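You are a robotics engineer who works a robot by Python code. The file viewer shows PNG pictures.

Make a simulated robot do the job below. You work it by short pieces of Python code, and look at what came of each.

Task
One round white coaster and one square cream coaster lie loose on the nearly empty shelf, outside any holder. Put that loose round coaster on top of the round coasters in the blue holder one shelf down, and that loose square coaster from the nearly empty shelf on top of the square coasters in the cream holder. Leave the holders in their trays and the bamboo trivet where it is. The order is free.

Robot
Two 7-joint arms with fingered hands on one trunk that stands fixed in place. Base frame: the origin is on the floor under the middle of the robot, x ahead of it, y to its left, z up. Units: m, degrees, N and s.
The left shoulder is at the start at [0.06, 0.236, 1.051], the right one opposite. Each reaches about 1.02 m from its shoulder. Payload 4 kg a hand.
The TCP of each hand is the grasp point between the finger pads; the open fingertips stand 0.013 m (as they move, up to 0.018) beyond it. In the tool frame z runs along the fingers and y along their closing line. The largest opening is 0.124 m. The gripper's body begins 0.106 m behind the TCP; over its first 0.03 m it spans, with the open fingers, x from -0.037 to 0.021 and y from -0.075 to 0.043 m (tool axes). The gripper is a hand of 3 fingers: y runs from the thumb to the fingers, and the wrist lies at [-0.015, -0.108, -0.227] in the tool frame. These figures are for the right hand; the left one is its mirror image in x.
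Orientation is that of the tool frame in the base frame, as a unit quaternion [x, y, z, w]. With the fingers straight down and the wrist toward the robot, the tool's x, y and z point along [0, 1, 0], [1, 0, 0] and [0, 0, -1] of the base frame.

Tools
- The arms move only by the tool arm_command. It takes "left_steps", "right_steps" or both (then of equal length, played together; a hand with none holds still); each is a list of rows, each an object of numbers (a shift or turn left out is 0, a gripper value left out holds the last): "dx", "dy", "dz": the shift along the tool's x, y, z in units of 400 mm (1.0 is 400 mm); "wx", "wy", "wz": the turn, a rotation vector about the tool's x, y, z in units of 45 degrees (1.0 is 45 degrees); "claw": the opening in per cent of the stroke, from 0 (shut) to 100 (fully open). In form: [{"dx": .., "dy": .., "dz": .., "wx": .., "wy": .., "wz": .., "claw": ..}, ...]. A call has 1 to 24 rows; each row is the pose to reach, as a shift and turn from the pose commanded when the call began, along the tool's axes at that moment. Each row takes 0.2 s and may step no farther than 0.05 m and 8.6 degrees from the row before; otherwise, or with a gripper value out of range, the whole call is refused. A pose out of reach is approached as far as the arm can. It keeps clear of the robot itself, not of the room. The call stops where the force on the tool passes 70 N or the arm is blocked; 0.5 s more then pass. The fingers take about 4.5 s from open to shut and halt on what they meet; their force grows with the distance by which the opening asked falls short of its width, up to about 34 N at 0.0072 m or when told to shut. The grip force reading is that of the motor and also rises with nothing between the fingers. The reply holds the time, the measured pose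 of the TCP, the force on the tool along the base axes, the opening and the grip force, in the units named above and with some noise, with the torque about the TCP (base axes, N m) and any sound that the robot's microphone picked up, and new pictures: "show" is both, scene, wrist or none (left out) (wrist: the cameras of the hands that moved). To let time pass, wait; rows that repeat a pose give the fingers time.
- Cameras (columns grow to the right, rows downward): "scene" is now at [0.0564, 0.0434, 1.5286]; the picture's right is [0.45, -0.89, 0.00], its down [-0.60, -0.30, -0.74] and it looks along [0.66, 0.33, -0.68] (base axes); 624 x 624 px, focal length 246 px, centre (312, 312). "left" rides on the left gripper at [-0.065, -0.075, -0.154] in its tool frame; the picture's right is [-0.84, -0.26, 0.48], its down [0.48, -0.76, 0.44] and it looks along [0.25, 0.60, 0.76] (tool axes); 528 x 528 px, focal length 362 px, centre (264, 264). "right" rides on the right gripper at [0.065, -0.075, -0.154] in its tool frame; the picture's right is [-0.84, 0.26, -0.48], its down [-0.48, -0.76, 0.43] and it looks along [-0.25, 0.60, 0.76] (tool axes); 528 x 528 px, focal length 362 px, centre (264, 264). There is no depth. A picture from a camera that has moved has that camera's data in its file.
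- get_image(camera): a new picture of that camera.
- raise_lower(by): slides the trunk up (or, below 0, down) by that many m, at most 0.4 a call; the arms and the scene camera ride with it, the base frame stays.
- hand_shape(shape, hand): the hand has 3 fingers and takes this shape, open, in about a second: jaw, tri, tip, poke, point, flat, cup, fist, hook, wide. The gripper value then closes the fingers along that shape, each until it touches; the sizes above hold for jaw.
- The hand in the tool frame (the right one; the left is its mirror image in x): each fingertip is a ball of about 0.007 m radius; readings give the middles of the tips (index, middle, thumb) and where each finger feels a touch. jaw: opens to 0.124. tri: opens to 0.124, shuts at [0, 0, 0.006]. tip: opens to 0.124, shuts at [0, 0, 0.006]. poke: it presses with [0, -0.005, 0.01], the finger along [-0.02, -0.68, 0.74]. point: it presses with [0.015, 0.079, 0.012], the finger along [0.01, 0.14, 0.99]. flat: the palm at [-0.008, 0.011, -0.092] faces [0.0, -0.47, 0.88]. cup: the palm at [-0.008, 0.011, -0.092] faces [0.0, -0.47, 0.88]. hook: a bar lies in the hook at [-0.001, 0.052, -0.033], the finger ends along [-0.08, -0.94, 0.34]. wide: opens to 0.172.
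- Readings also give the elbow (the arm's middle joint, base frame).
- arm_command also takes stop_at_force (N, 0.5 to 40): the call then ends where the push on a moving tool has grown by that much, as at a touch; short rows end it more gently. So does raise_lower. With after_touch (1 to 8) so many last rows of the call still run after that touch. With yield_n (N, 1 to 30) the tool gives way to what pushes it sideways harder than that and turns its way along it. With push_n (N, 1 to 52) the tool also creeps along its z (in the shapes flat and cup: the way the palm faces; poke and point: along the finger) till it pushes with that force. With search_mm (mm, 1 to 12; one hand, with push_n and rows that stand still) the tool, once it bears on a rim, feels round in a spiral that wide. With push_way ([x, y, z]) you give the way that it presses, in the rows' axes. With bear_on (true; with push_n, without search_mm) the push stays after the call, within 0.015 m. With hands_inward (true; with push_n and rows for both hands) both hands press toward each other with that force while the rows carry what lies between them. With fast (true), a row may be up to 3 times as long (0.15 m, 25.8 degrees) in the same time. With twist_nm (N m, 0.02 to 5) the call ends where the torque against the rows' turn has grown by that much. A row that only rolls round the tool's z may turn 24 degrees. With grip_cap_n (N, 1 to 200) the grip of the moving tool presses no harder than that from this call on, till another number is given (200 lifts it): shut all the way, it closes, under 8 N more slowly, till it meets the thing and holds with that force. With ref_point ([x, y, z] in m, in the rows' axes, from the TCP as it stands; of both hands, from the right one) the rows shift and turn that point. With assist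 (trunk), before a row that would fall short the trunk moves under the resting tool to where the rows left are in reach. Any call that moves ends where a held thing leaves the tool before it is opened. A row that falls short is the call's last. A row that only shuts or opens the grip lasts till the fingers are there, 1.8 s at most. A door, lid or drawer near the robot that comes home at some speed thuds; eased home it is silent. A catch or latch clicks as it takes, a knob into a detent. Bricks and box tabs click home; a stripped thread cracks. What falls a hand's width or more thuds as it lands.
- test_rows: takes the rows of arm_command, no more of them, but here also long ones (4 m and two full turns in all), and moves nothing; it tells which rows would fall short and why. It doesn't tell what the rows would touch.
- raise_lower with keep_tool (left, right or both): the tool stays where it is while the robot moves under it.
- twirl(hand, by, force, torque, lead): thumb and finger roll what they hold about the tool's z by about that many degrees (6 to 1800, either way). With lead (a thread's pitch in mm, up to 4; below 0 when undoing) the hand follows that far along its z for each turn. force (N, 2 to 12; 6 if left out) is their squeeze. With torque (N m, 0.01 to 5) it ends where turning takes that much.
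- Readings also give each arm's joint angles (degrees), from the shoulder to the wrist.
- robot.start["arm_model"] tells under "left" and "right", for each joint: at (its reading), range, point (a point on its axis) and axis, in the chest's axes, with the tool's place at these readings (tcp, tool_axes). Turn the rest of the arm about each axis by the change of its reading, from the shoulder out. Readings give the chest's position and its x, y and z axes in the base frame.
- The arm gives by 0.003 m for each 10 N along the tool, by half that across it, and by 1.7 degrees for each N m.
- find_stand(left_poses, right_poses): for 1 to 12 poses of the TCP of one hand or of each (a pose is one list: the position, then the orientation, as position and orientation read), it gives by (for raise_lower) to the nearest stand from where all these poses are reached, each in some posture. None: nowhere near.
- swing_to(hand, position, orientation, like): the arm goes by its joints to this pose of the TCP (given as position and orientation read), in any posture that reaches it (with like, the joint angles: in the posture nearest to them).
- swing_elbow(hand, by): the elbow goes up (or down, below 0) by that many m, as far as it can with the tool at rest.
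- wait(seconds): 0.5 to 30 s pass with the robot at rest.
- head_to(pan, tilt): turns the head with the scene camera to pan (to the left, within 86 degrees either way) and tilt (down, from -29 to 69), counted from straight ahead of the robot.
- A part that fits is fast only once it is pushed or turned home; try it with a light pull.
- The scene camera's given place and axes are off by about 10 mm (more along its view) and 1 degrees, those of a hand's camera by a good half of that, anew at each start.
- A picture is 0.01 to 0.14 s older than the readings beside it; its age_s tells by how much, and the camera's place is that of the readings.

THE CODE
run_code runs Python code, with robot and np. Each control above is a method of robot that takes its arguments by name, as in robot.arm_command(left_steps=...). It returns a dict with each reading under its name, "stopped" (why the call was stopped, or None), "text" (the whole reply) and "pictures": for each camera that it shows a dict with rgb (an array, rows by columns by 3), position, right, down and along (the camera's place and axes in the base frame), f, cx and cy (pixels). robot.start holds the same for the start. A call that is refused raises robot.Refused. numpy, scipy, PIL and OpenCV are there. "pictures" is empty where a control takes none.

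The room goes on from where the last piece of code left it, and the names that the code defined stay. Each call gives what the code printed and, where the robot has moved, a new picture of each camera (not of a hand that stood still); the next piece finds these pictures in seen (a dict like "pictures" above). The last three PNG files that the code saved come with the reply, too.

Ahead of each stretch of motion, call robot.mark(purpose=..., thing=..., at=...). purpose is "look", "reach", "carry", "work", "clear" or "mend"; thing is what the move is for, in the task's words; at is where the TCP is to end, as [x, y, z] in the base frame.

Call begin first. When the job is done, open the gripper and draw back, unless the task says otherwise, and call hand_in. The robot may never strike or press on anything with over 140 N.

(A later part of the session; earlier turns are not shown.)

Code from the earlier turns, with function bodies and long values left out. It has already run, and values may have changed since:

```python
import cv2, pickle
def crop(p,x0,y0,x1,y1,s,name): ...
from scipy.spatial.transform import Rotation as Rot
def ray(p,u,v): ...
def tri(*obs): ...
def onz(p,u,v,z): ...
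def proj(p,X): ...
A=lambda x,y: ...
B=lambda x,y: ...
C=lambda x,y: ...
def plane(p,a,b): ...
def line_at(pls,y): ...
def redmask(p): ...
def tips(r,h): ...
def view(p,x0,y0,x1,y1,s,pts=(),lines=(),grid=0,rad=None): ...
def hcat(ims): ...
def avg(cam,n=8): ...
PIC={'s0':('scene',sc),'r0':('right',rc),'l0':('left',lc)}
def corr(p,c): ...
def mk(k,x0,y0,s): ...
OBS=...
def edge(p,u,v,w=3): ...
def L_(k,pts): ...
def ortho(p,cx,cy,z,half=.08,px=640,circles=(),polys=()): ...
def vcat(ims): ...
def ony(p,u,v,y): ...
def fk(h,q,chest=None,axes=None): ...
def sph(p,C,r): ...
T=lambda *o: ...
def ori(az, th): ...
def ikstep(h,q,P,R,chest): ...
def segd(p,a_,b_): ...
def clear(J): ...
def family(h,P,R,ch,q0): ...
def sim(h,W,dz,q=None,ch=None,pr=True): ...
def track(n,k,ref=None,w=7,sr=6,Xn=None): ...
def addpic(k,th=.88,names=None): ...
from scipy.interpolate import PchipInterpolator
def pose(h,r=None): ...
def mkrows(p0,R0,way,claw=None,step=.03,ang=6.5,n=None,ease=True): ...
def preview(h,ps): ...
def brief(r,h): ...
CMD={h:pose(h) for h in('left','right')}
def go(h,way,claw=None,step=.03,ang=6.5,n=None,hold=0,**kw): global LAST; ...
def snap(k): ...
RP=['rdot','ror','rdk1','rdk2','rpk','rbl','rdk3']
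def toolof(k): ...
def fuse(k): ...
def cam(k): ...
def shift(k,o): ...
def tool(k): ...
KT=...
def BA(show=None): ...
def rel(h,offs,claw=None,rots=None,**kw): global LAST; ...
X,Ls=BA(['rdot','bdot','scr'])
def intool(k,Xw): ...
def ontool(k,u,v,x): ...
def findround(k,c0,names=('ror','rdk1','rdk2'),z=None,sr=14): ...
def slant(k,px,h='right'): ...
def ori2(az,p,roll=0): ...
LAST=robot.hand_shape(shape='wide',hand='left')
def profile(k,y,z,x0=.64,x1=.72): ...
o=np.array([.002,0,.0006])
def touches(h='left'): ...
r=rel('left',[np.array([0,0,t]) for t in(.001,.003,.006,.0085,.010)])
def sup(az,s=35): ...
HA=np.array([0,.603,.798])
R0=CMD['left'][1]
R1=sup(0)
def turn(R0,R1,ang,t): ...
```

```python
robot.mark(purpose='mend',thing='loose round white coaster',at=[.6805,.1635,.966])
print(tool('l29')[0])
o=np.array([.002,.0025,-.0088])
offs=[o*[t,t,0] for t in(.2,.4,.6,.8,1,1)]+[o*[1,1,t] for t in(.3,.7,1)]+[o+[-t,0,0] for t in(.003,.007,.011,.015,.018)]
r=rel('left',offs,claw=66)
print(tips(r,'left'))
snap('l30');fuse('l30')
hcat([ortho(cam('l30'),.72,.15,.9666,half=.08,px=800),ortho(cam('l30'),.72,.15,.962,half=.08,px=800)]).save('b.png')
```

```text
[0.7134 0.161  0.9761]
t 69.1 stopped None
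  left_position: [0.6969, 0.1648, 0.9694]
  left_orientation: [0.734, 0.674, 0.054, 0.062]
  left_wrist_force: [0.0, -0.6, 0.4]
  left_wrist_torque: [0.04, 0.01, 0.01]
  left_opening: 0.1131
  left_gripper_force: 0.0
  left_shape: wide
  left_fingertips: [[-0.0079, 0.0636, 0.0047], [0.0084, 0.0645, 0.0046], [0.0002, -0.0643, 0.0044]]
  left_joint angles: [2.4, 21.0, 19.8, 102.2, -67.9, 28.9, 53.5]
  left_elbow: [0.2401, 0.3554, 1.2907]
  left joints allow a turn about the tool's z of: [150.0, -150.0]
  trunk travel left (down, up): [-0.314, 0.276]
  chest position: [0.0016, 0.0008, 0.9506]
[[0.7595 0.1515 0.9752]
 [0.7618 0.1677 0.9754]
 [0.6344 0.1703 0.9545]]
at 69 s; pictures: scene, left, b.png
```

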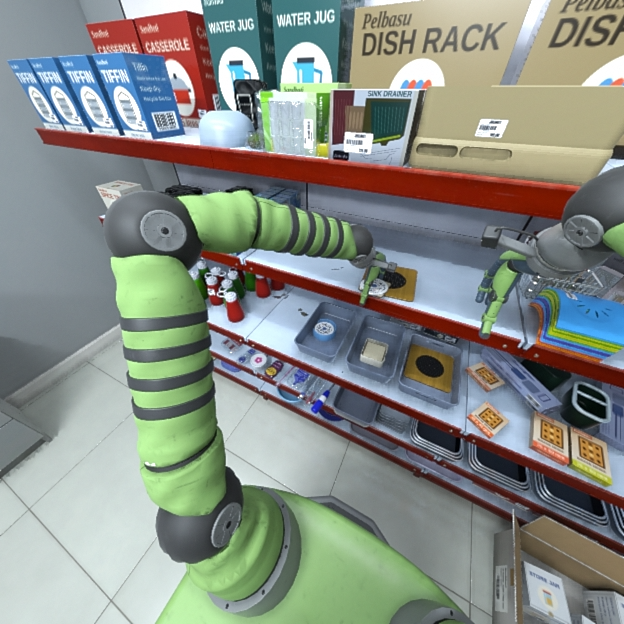

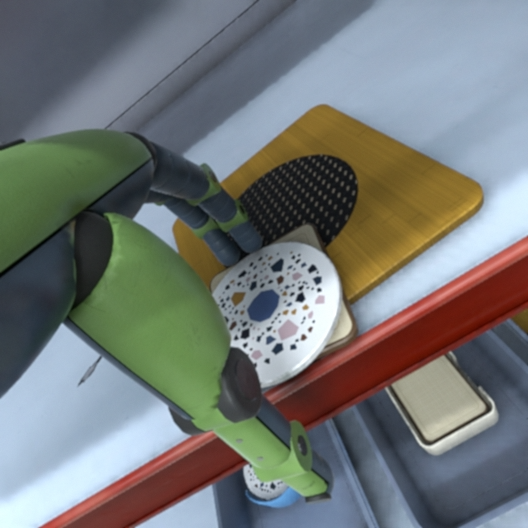

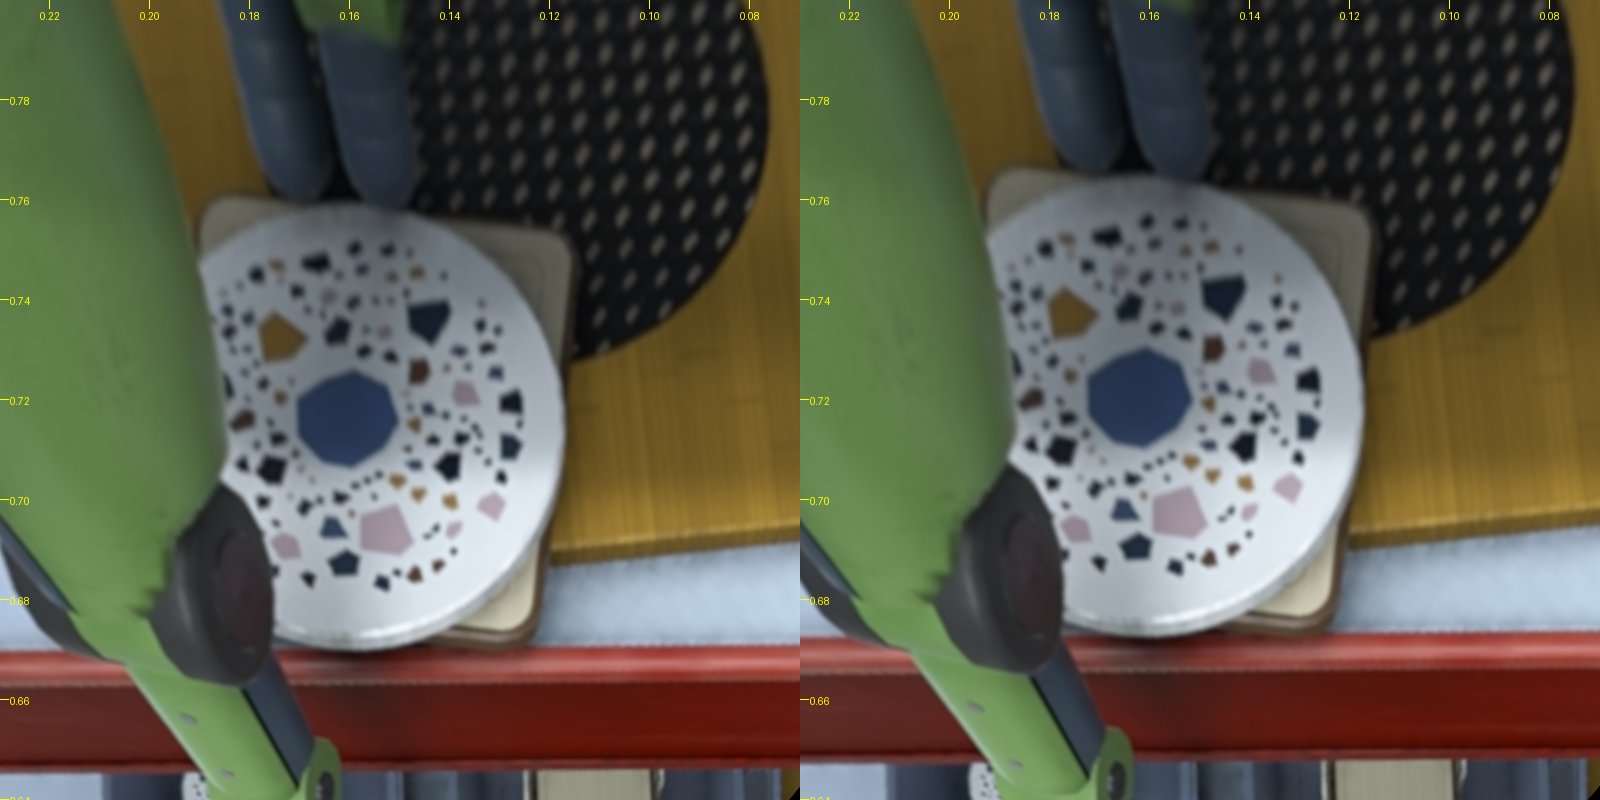

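```python
print(tool('l30')[0])
o=np.array([.001,.0005,-.003])
offs=[o*.5,o]+[o+[-t,0,0] for t in(.002,.006,.010,.0135,.016,.017)]
r=rel('left',offs)
print(tips(r,'left'))
snap('l31');fuse('l31')
hcat([ortho(cam('l31'),.71,.15,.9666,half=.08,px=800),ortho(cam('l31'),.71,.15,.962,half=.08,px=800)]).save('b.png')
```

```text
[0.6971 0.1649 0.9693]
t 71.0 stopped None
  left_position: [0.6829, 0.1655, 0.9632]
  left_orientation: [0.734, 0.674, 0.055, 0.062]
  left_wrist_force: [0.6, 0.0, -1.3]
  left_wrist_torque: [0.03, -0.01, 0.01]
  left_opening: 0.1132
  left_gripper_force: 0.0
  left_shape: wide
  left_fingertips: [[-0.0079, 0.0636, 0.0047], [0.0084, 0.0645, 0.0046], [0.0002, -0.0643, 0.0044]]
  left_joint angles: [2.1, 19.1, 18.9, 105.3, -69.4, 27.8, 55.9]
  left_elbow: [0.2249, 0.3509, 1.2944]
  left joints allow a turn about the tool's z of: [160.0, -160.0]
  trunk travel left (down, up): [-0.314, 0.276]
  chest position: [0.0015, 0.0008, 0.9506]
[[0.7455 0.1522 0.9691]
 [0.7478 0.1684 0.9693]
 [0.6205 0.171  0.9482]]
at 71 s; pictures: scene, left, b.png
```

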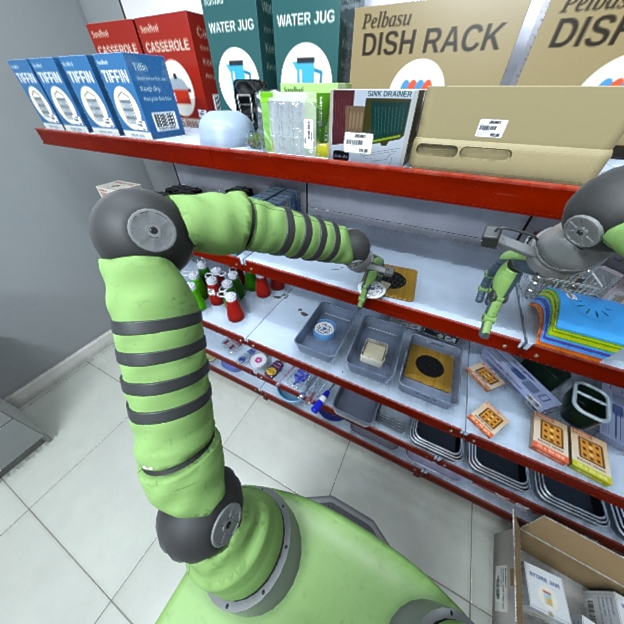

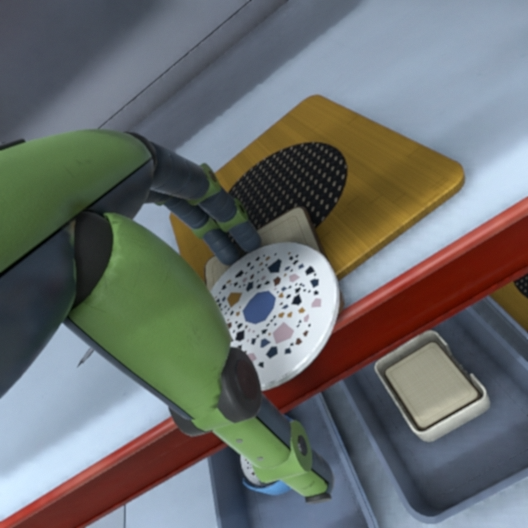

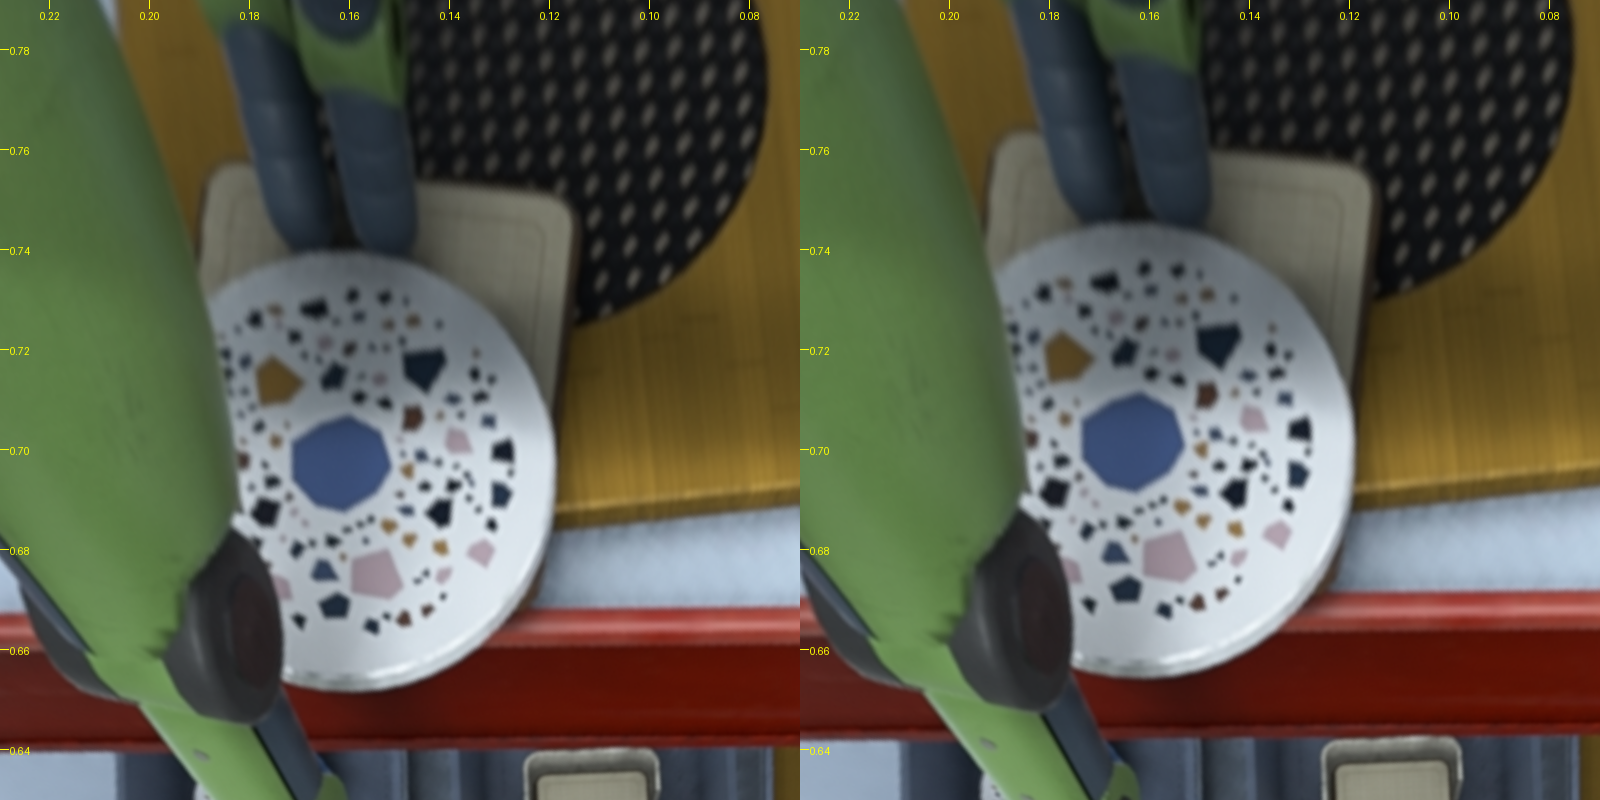

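```python
def send(h,ps,claw=None,test=False,**kw):
    global LAST
    p0,R0=CMD[h];rows=[]
    for i,(p,R_) in enumerate(ps):
        row=dict(zip(('dx','dy','dz','wx','wy','wz'),map(float,np.r_[R0.inv().apply(p-p0)/.4,np.degrees((R0.inv()*R_).as_rotvec())/45])))
        cl=claw[i] if isinstance(claw,(list,np.ndarray)) else claw
        if cl is not None:row['claw']=float(cl)
        rows.append(row)
    if test:print(robot.test_rows(**{h+'_steps':rows})['text']);return
    r=robot.arm_command(**{h+'_steps':rows},**kw);LAST=r
    CMD[h]=ps[-1] if not r['stopped'] else pose(h);return r
CMD['left']=tool('l31');p0,R0=CMD['left'];R1=sup(0)
N=32;t=np.arange(1,N+1)/N
Pp=PchipInterpolator([0,.12,.35,.7,1],[p0,p0+[.001,0,.026],[.625,.165,1.0],[.6,.163,.995],[.615,.162,.966]])(t)
w=np.clip(np.minimum((np.arange(N)-2.5)/4,(N-np.arange(N))/4.5),0,1);ta=np.cumsum(w)/w.sum()
ps=[(p,turn(R0,R1,180,a_)) for p,a_ in zip(Pp,ta)]
print(max(np.degrees((ps[i][1].inv()*ps[i+1][1]).magnitude()) for i in range(N-1)))
preview('left',ps)
robot.mark(purpose='reach',thing='loose round white coaster',at=[.665,.162,.966])
r=send('left',ps[:16],claw=[66]*4+[24]*12);print(r['stopped'])
if not r['stopped']:r=send('left',ps[16:],claw=24)
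brief(r,'left');print(tips(r,'left'))
snap('l32');fuse('l32');snap('r32');fuse('r32');snap('s32')
hcat([view(cam('l32'),140,150,420,450,3,grid=20,pts=tips(r,'left'),rad=.007),view(cam('s32'),330,245,420,335,10,pts=tips(r,'left'),rad=.007)]).save('a.png')
```

```text
7.069553186965362
[0.684 0.166 0.987] [  3.  19.  21. 103. -65.  30.  51.] wr [0.542 0.194 1.192] cam [0.579 0.11  1.126] kn [0.756 0.16  1.039] 0.117
[0.673 0.166 0.995] [  3.  18.  23. 103. -63.  33.  42.] wr [0.537 0.185 1.205] cam [0.565 0.106 1.13 ] kn [0.745 0.148 1.045] 0.112
[0.641 0.165 0.999] [  4.  16.  27. 105. -60.  38.  22.] wr [0.515 0.165 1.216] cam [0.523 0.101 1.123] kn [0.707 0.119 1.039] 0.122
[0.622 0.165 1.   ] [  4.  16.  31. 106. -59.  42.   3.] wr [0.502 0.145 1.22 ] cam [0.491 0.107 1.114] kn [0.672 0.095 1.023] 0.134
[0.612 0.164 0.999] [  5.  17.  34. 107. -58.  46. -17.] wr [0.494 0.129 1.218] cam [0.471 0.12  1.108] kn [0.64  0.08  1.003] 0.145
[0.605 0.164 0.998] [  6.  17.  37. 109. -56.  49. -37.] wr [0.484 0.119 1.214] cam [0.459 0.141 1.106] kn [0.606 0.076 0.983] 0.158
[0.601 0.163 0.996] [  8.  17.  40. 110. -54.  52. -58.] wr [0.476 0.116 1.209] cam [0.457 0.165 1.109] kn [0.574 0.084 0.965] 0.17
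[0.6   0.163 0.993] [ 12.  17.  43. 112. -52.  54. -80.] wr [0.472 0.12  1.205] cam [0.467 0.189 1.116] kn [0.549 0.102 0.952] 0.177
[0.603 0.162 0.985] [  16.   18.   46.  112.  -50.   55. -103.] wr [0.475 0.131 1.199] cam [0.49  0.211 1.121] kn [0.534 0.129 0.94 ] 0.178
[0.609 0.162 0.974] [  19.   19.   49.  112.  -49.   57. -123.] wr [0.484 0.143 1.191] cam [0.519 0.224 1.121] kn [0.531 0.155 0.931] 0.172
[0.615 0.162 0.966] [  20.   20.   49.  112.  -50.   58. -128.] wr [0.491 0.147 1.184] cam [0.532 0.227 1.116] kn [0.536 0.162 0.923] 0.169
None
t 78.7 stopped None
  left_position: [0.6142, 0.1626, 0.966]
  left_orientation: [-0.626, 0.629, -0.325, 0.326]
  left_wrist_force: [0.2, 0.0, 0.2]
  left_wrist_torque: [-0.01, 0.01, 0.01]
  left_opening: 0.0408
  left_gripper_force: 0.1
  left_shape: wide
  left_fingertips: [[-0.0081, 0.0267, 0.0048], [0.0088, 0.0286, 0.0046], [0.0005, -0.0295, 0.0076]]
  left_joint angles: [20.7, 20.3, 50.1, 111.8, -50.5, 58.2, -127.6]
  left_elbow: [0.2221, 0.3869, 1.2823]
  left joints allow a turn about the tool's z of: [110.0, -210.0]
  trunk travel left (down, up): [-0.314, 0.276]
  chest position: [0.0014, 0.0008, 0.9509]
[[0.6028 0.1708 0.9414]
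 [0.6015 0.1539 0.9399]
 [0.6374 0.162  0.9857]]
at 79 s; pictures: scene, left, a.png
```

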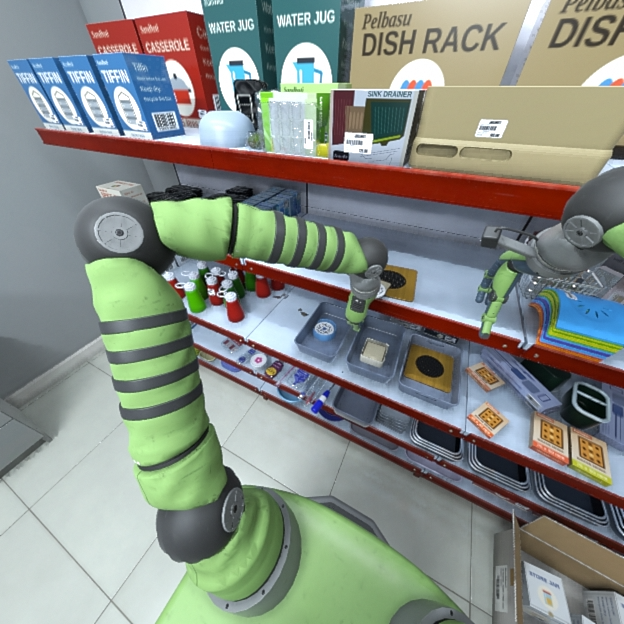

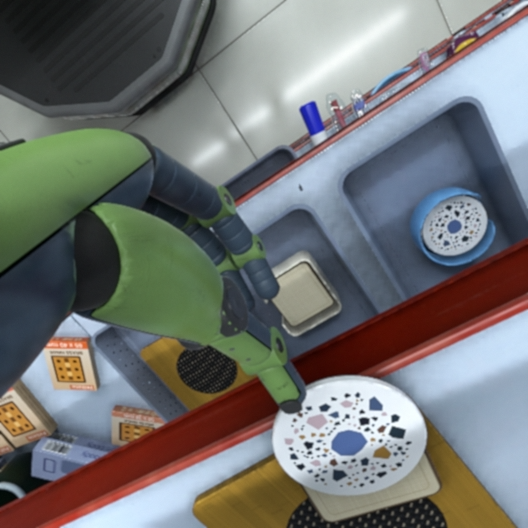

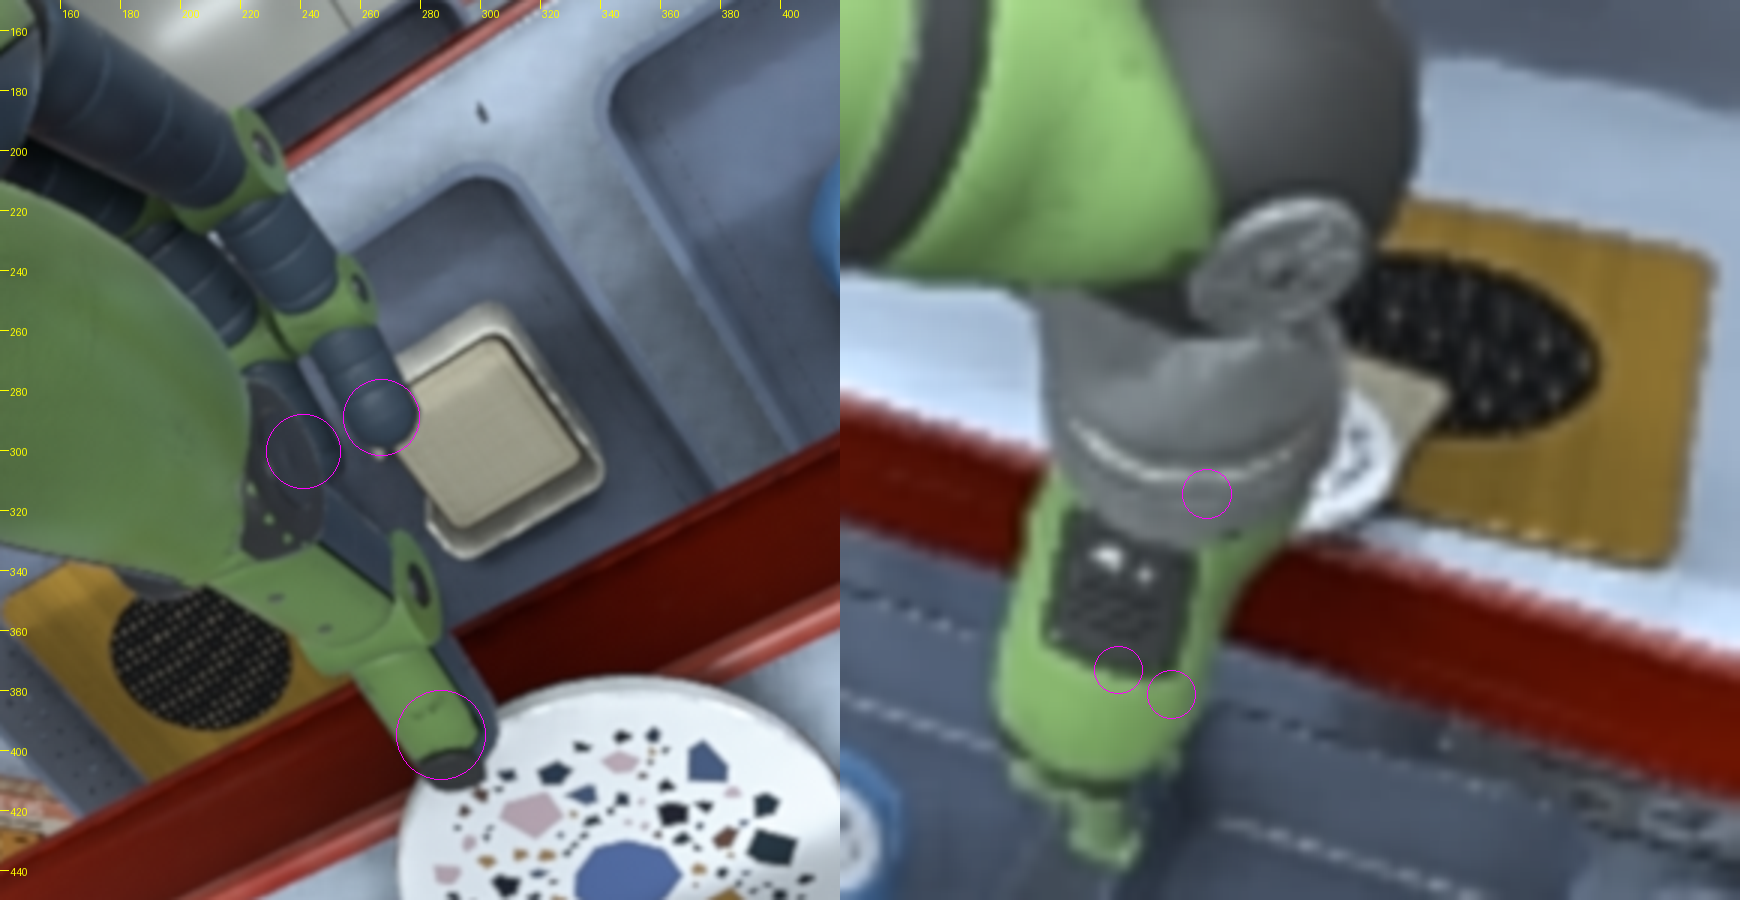

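```python
slant('l32',(279.3,344.5),'left')
for nm,px,x in(('DIP',(260.3,246.3),-.016),('PIP',(228,199.5),-.017),('MCPthumb',(236,300),-.0125)):
    q=ontool('l32',*px,x);print(nm,q,R1.apply(q))
print(onz(cam('l32'),349,443,.9666),onz(cam('l32'),454.5,227,.622),tri((cam('l32'),454.5,227),(cam('s1'),*[o for o in OBS['bdot'] if o[0]=='s0'][0][1:3]))[0] if False else '')
print(tri((cam('l32'),349,443),(cam('l31'),*proj(cam('l31'),[.697,.1617,.9666]))))
hcat([ortho(cam('l32'),.70,.16,.9666,half=.07,px=700),ortho(cam('l32'),.781,.35,.622,half=.07,px=700)]).save('b.png')
ortho(cam('l32'),.72,.25,.647,half=.22,px=1100).save('c.png')
```

```text
l32 [-0.0095 -0.0127 -0.0083] 46.695016865838504 0.02312552611123863
DIP [-0.016   0.0466 -0.0055] [-0.0312  0.016  -0.035 ]
PIP [-0.017   0.0614 -0.0337] [-0.0628  0.017  -0.031 ]
MCPthumb [-0.0125 -0.0061 -0.0467] [-0.0348  0.0125  0.0318]
[0.6984 0.165  0.9666] [0.7803 0.3465 0.622 ] 
(array([0.7018, 0.1635, 0.9624]), [0.0007, 0.0007])
at 79 s; pictures: b.png, c.png
```

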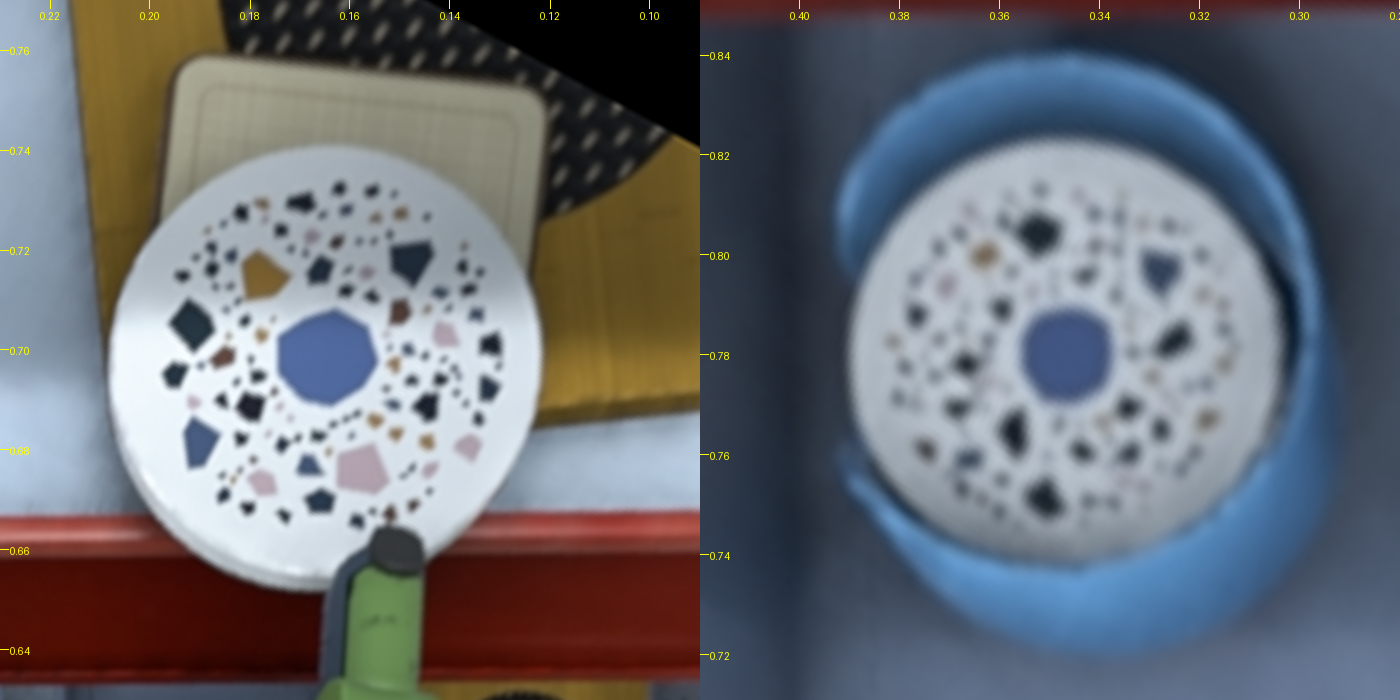

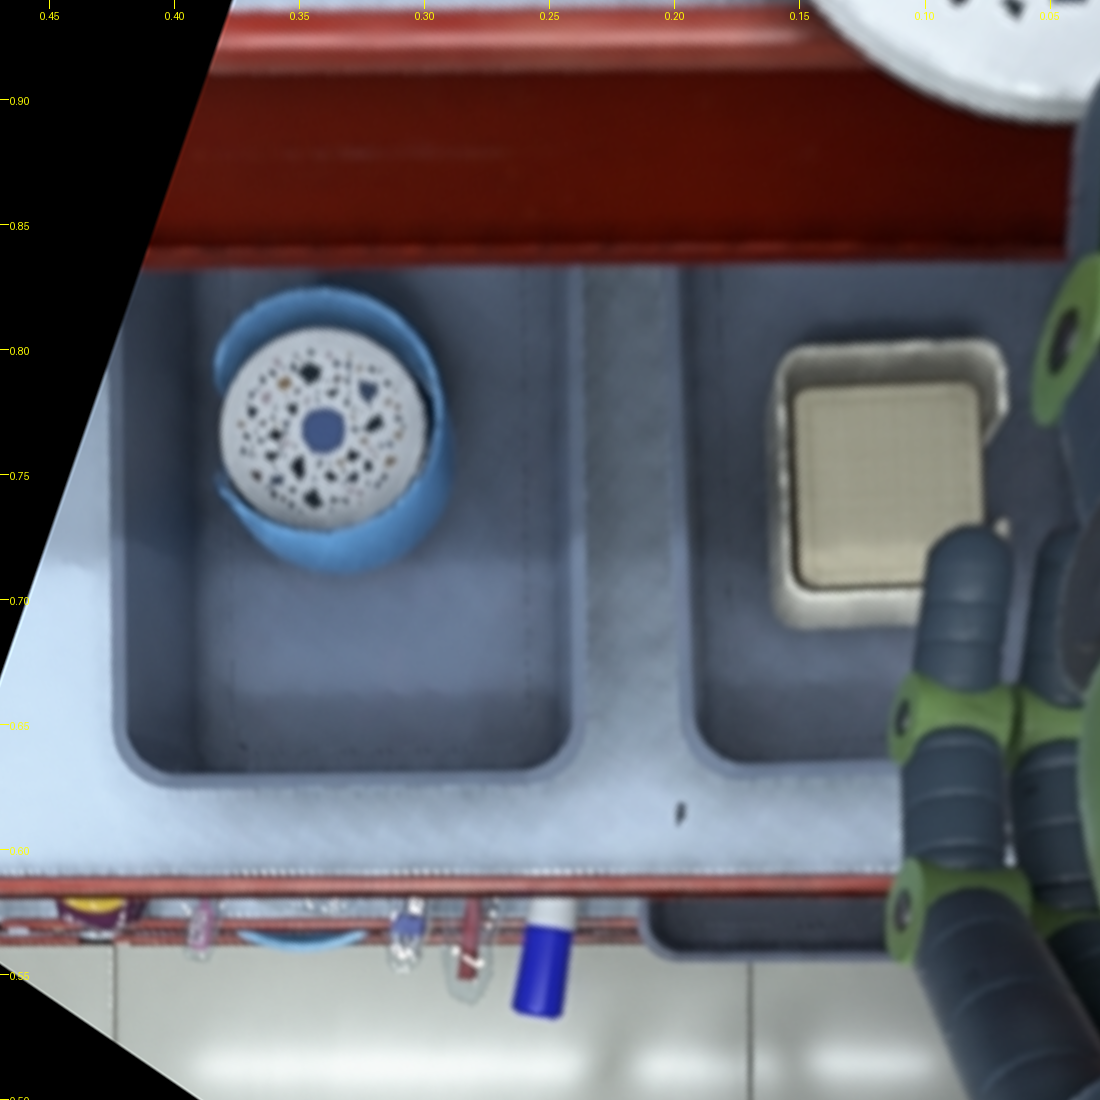

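```python
def bluedot(k,u,v,w):
    im=PIC[k][1]['rgb'].astype(float);u0,v0=int(u-w),int(v-w);sub=im[max(v0,0):v0+2*w,max(u0,0):u0+2*w]
    m=((sub[...,2]>1.3*sub[...,0])&(sub[...,2]>1.18*sub[...,1])).astype(np.uint8)
    n,lab,st,ce=cv2.connectedComponentsWithStats(m);i=1+np.argmax(st[1:,4]);return ce[i][0]+max(u0,0)+.5,ce[i][1]+max(v0,0)+.5
OBS['rdot2']=[(k,*bluedot(k,*proj(cam(k),[.6975,.163,.9666]),26),.7) for k in('l31','l32')]
OBS['rdot3']=[(k,*bluedot(k,*proj(cam(k),[.781,.1615,.9666]),w),.7) for k,w in(('l21',26),('l22',24),('l23',24),('r22',15))]
X['rdot2']=np.array([.6975,.163,.9666]);X['rdot3']=np.array([.781,.1615,.9666]);RP+=['rdot2','rdot3']
OBS['bdot'].append(('l32',*bluedot('l32',454.5,227,12),.5))
OBS['fleck']=[('s0',270+634/9,270+1043/9,.7),('l25',417.5,499,1),('l32',300.4,187.5,.7)]
KT.append(([-.0081,.0267,.0048],('l32',266.7,288,1.2)))
print(OBS['rdot2'],OBS['rdot3'],OBS['bdot'])
X,Ls=BA(['rdot','rdot2','rdot3','bdot','fleck']);print(Ls)
slant('l32',(279.3,344.5),'left')
print(tool('l32')[0])
```

```text
[('l31', np.float64(259.42541436464086), np.float64(307.560773480663), 0.7), ('l32', np.float64(348.6952662721894), np.float64(443.155325443787), 0.7)] [('l21', np.float64(269.26797385620915), np.float64(355.51960784313724), 0.7), ('l22', np.float64(268.21031746031747), np.float64(294.21230158730157), 0.7), ('l23', np.float64(236.6961932650073), np.float64(262.6493411420205), 0.7), ('r22', np.float64(70.1201923076923), np.float64(61.83653846153846), 0.7)] [('s0', 323.77777777777777, 343.22222222222223, 0.5), ('l0', 426.3333333333333, 286.6666666666667, 0.5), ('l1', np.float64(417.88466981205426), np.float64(263.415689005247), 0.4), ('l32', np.float64(454.44520547945206), np.float64(226.82876712328766), 0.5)]
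rms 0.31255146282218865 worst [('priorleft', 1.7), ('priorleft', 1.6), ('priorleft', 1.2), ('box2s0', 1.2), ('scrs0', -1.1), ('box2s0', 1.1)]
scene [ 0.2048 -0.2937 -0.3335] [ 0.0014 -0.0054  0.0104] sd [0.0028 0.0021 0.0017]
right [-0.0651  0.2049  0.0297] [-0.0019 -0.0007 -0.0018] sd [0.0009 0.0008 0.0016]
left [0.1284 0.4523 0.6189] [-0.0007  0.0062 -0.0033] sd [0.0006 0.0006 0.0011]
rdot [0.7853 0.1455 0.9652] [0.0009 0.0006 0.0012]
rdot2 [0.6993 0.1635 0.965 ] [0.0012 0.0006 0.0012]
rdot3 [0.782  0.1625 0.9653] [0.001  0.0006 0.0012]
bdot [0.7816 0.3481 0.6191] [0.0027 0.0008 0.0053]
fleck [0.6225 0.1954 0.594 ] [0.0013 0.0011 0.0058]
{'l0': [-0.4, -0.1, -0.1], 'l1': [-0.2, 0.0, -0.2], 'l2': [-0.1, -0.2, -0.2], 'l21': [-0.0, 0.5, 0.2], 'l22': [0.1, -0.1, 0.0], 'l23': [-0.2, -0.1, -0.2], 'l25': [0.1, -0.1, -0.0], 'l3': [0.4, -0.6, -0.0], 'l31': [0.2, 0.6, 0.4], 'l32': [-0.3, -0.3, 0.0], 'l4': [0.4, 0.2, 0.2], 'r0': [0.1, -0.0, -0.1], 'r1': [-0.2, 0.1, 0.1], 'r22': [0.1, -0.2, 0.0], 's0': [0.2, -0.0, -0.2], 's1': [-0.2, 0.0, 0.2]}
{'topbot': array([0.6405, 1.2568]), 'midtop': array([0.6849, 0.9434]), 'midbot': array([0.6762, 0.9004]), 'lowtop': array([0.599 , 0.5819])}
l32 [-0.0095 -0.0129 -0.0091] 44.833239956210605 0.023574926948465035
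[0.6136 0.1625 0.9659]
at 79 s; pictures: none, as the robot has not moved
```

```python
CMD['left']=(tool('l32')[0],CMD['left'][1])
r=go('left',[([.667,.163,.969],R1)],claw=15,step=.01)
print(tips(r,'left'))
snap('l33');fuse('l33');print(tool('l33')[0]);cc=onz(cam('l33'),*bluedot('l33',*proj(cam('l33'),X['rdot2']),28),.9655);print(cc)
```

```text
t 80.6 stopped None
  left_position: [0.6668, 0.1629, 0.9694]
  left_orientation: [-0.627, 0.629, -0.324, 0.326]
  left_wrist_force: [-0.5, -0.1, -0.2]
  left_wrist_torque: [0.03, 0.0, -0.02]
  left_opening: 0.0264
  left_gripper_force: 0.1
  left_shape: wide
  left_fingertips: [[-0.0083, 0.0203, 0.0047], [0.0085, 0.0201, 0.005], [0.0001, -0.0209, 0.0074]]
  left_joint angles: [17.7, 26.9, 47.6, 102.1, -52.9, 62.2, -130.6]
  left_elbow: [0.2629, 0.3845, 1.2585]
  left joints allow a turn about the tool's z of: [100.0, -360.0]
  trunk travel left (down, up): [-0.314, 0.276]
  chest position: [0.0016, 0.0008, 0.9509]
[[0.6589 0.1713 0.9501]
 [0.6593 0.1545 0.9501]
 [0.6849 0.1627 0.9822]]
[0.6666 0.163  0.9695]
[0.6983 0.166  0.9655]
at 81 s; pictures: scene, left
```

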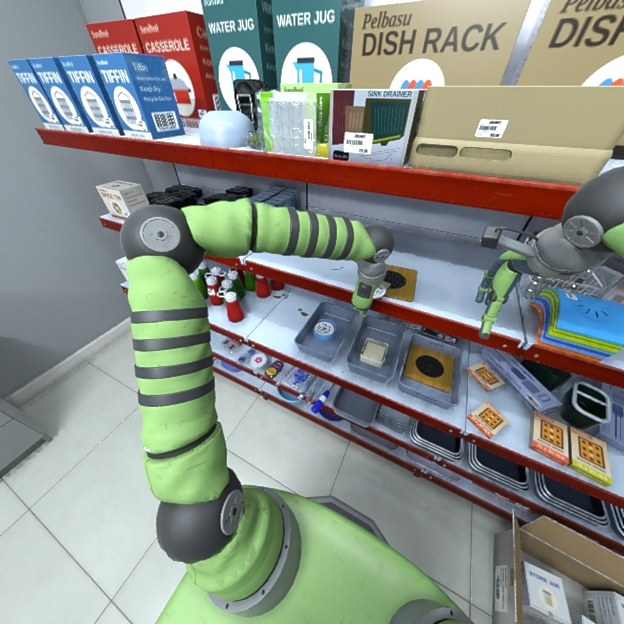

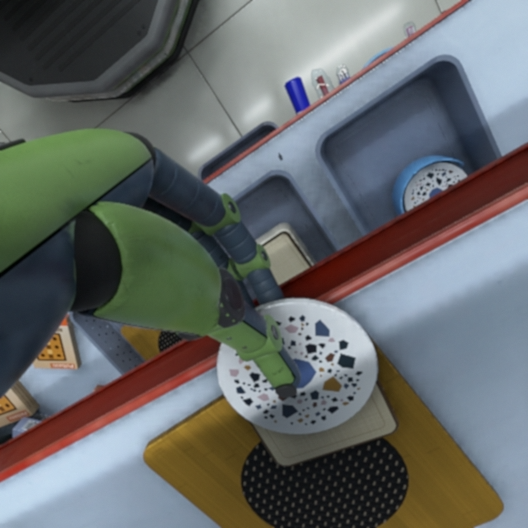

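```python
o=np.array([.0022,.0003,-.0005])
r=rel('left',[o,o,o,o],claw=[15,15,15,0],grip_cap_n=10)
print(tips(r,'left'));touches()
snap('l34');fuse('l34');snap('r34');fuse('r34')
hcat([view(cam('l33'),200,230,420,480,3.5,grid=20),view(cam('l34'),200,230,420,480,3.5,grid=20)]).save('a.png')
```

```text
t 82.8 stopped None
  left_position: [0.6701, 0.1627, 0.9709]
  left_orientation: [-0.627, 0.628, -0.325, 0.327]
  left_wrist_force: [0.1, 0.3, 1.1]
  left_mean force: [-0.02, -0.09, 0.29]
  left_wrist_torque: [-0.02, -0.1, -0.01]
  left_opening: 0.006
  left_gripper_force: 10.3
  left_shape: wide
  left_fingertips: [[-0.0079, 0.0112, 0.0039], [0.0084, 0.0117, 0.0044], [0.0006, -0.0087, 0.0068]]
  left_touch: [[-0.0079, 0.0072, 0.0023], [0.0087, 0.0071, 0.0023], [-0.0006, -0.0053, 0.0105]]
  left_joint angles: [17.5, 27.2, 47.5, 101.8, -53.3, 62.0, -130.4]
  left_elbow: [0.2621, 0.383, 1.2628]
  left joints allow a turn about the tool's z of: [100.0, -360.0]
  trunk travel left (down, up): [-0.314, 0.276]
  chest position: [0.0008, -0.0006, 0.9513]
[[0.6669 0.1706 0.9595]
 [0.667  0.1543 0.9588]
 [0.6807 0.1621 0.9741]]
[array([0.6678, 0.1706, 0.9637]), array([0.6679, 0.154 , 0.9637]), array([0.6817, 0.1633, 0.9692])]
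at 83 s; pictures: scene, left, a.png
```

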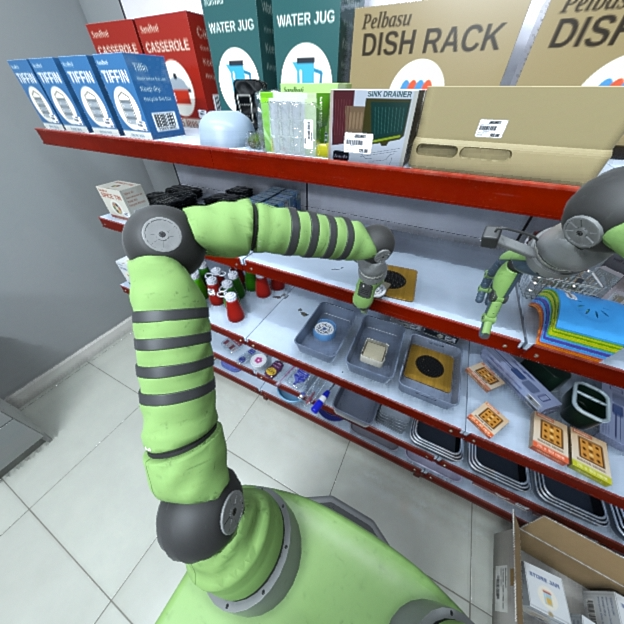

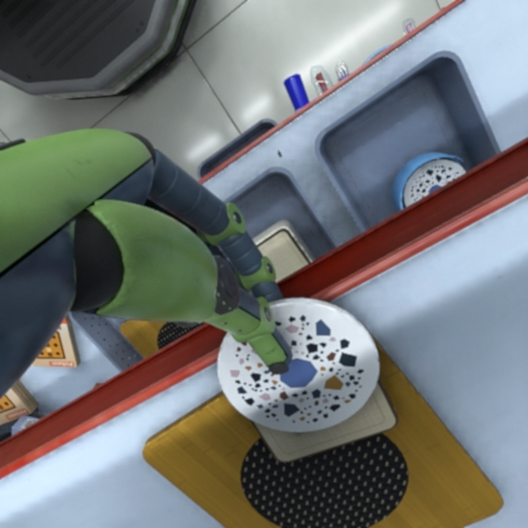

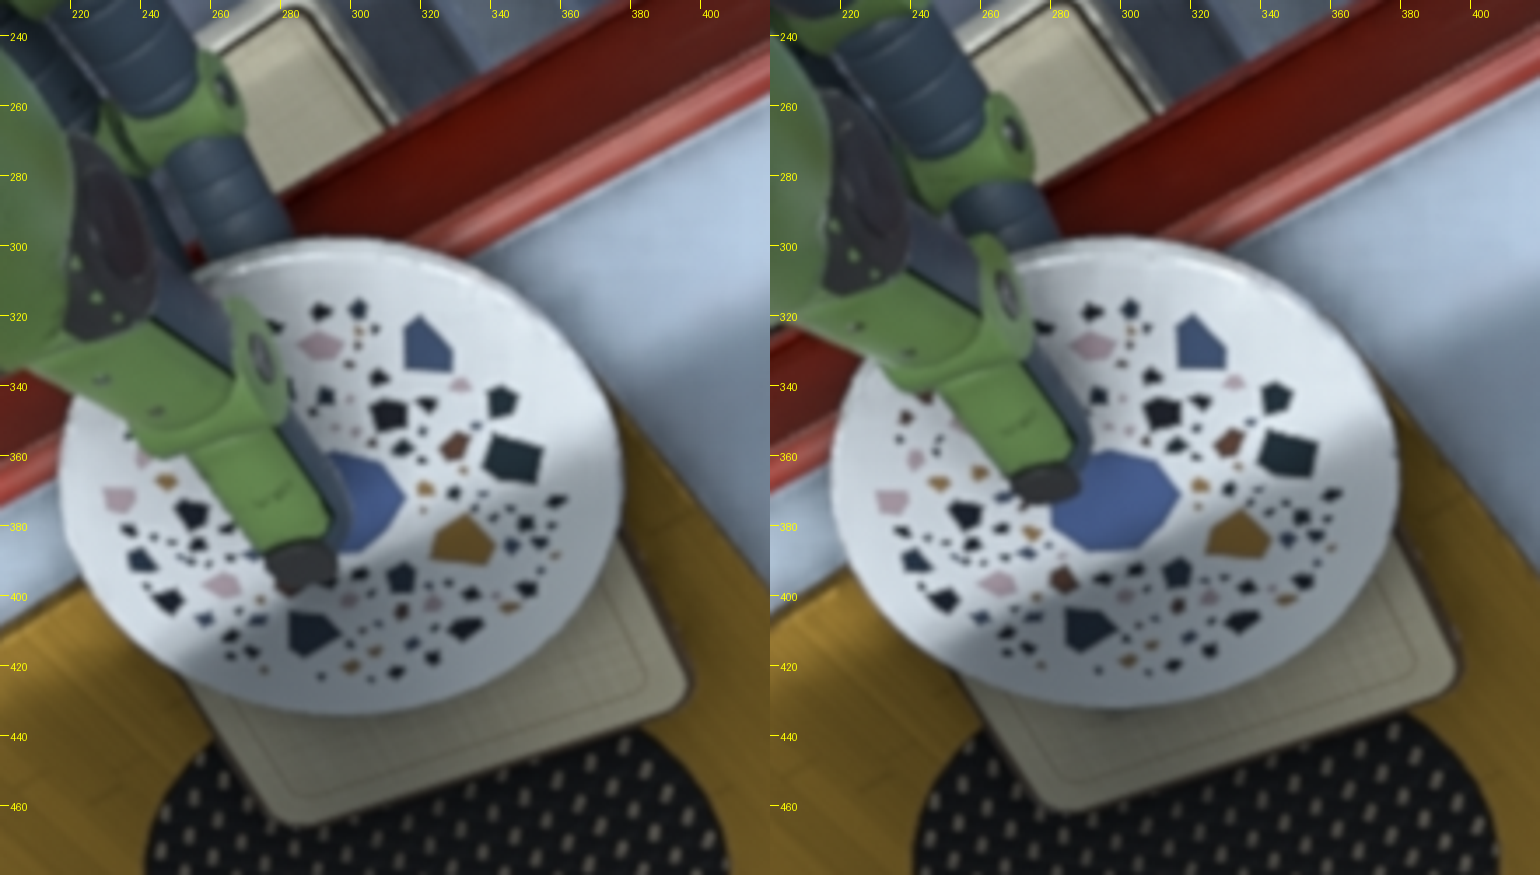

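```python
slant('l34',(268.3,314),'left')
robot.mark(purpose='carry',thing='loose round white coaster',at=[.75,.348,.665])
Ym=np.array([0,-1.,0])
r=rel('left',[np.array([0,0,t]) for t in(.002,.006,.011,.015)],rots=[Ym*t for t in(.5,1.5,3,4)])
touches()
snap('l35');fuse('l35');snap('r35');fuse('r35')
hcat([view(cam('l34'),200,230,420,480,3.5,grid=20),view(cam('l35'),200,230,420,480,3.5,grid=20)]).save('a.png')
hcat([view(cam(k),0,30,120,170,6) for k in('r34','r35')]).save('b.png')
```

```text
l34 [-0.0095  0.0032 -0.0103] 35.007863848474926 0.02082959053960681
t 84.0 stopped None
  left_position: [0.6694, 0.1625, 0.985]
  left_orientation: [-0.615, 0.618, -0.345, 0.348]
  left_wrist_force: [-0.7, 0.4, 0.4]
  left_wrist_torque: [0.01, 0.06, 0.03]
  left_opening: 0.0047
  left_gripper_force: 10.1
  left_shape: wide
  left_fingertips: [[-0.0083, 0.0095, 0.0039], [0.0103, 0.0103, 0.0038], [-0.0006, -0.0082, 0.0068]]
  left_touch: [[-0.0082, 0.0048, 0.0021], [0.0092, 0.0042, 0.0027], [-0.0013, -0.0001, 0.0015]]
  left_joint angles: [17.6, 25.0, 47.5, 103.8, -55.2, 59.2, -128.6]
  left_elbow: [0.2505, 0.3818, 1.2681]
  left joints allow a turn about the tool's z of: [110.0, -360.0]
  trunk travel left (down, up): [-0.314, 0.276]
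  chest position: [0.0008, -0.0007, 0.9512]
[array([0.6687, 0.1707, 0.9799]), array([0.6695, 0.1533, 0.98  ]), array([0.6707, 0.1638, 0.9843])]
at 84 s; pictures: scene, left, a.png, b.png
```

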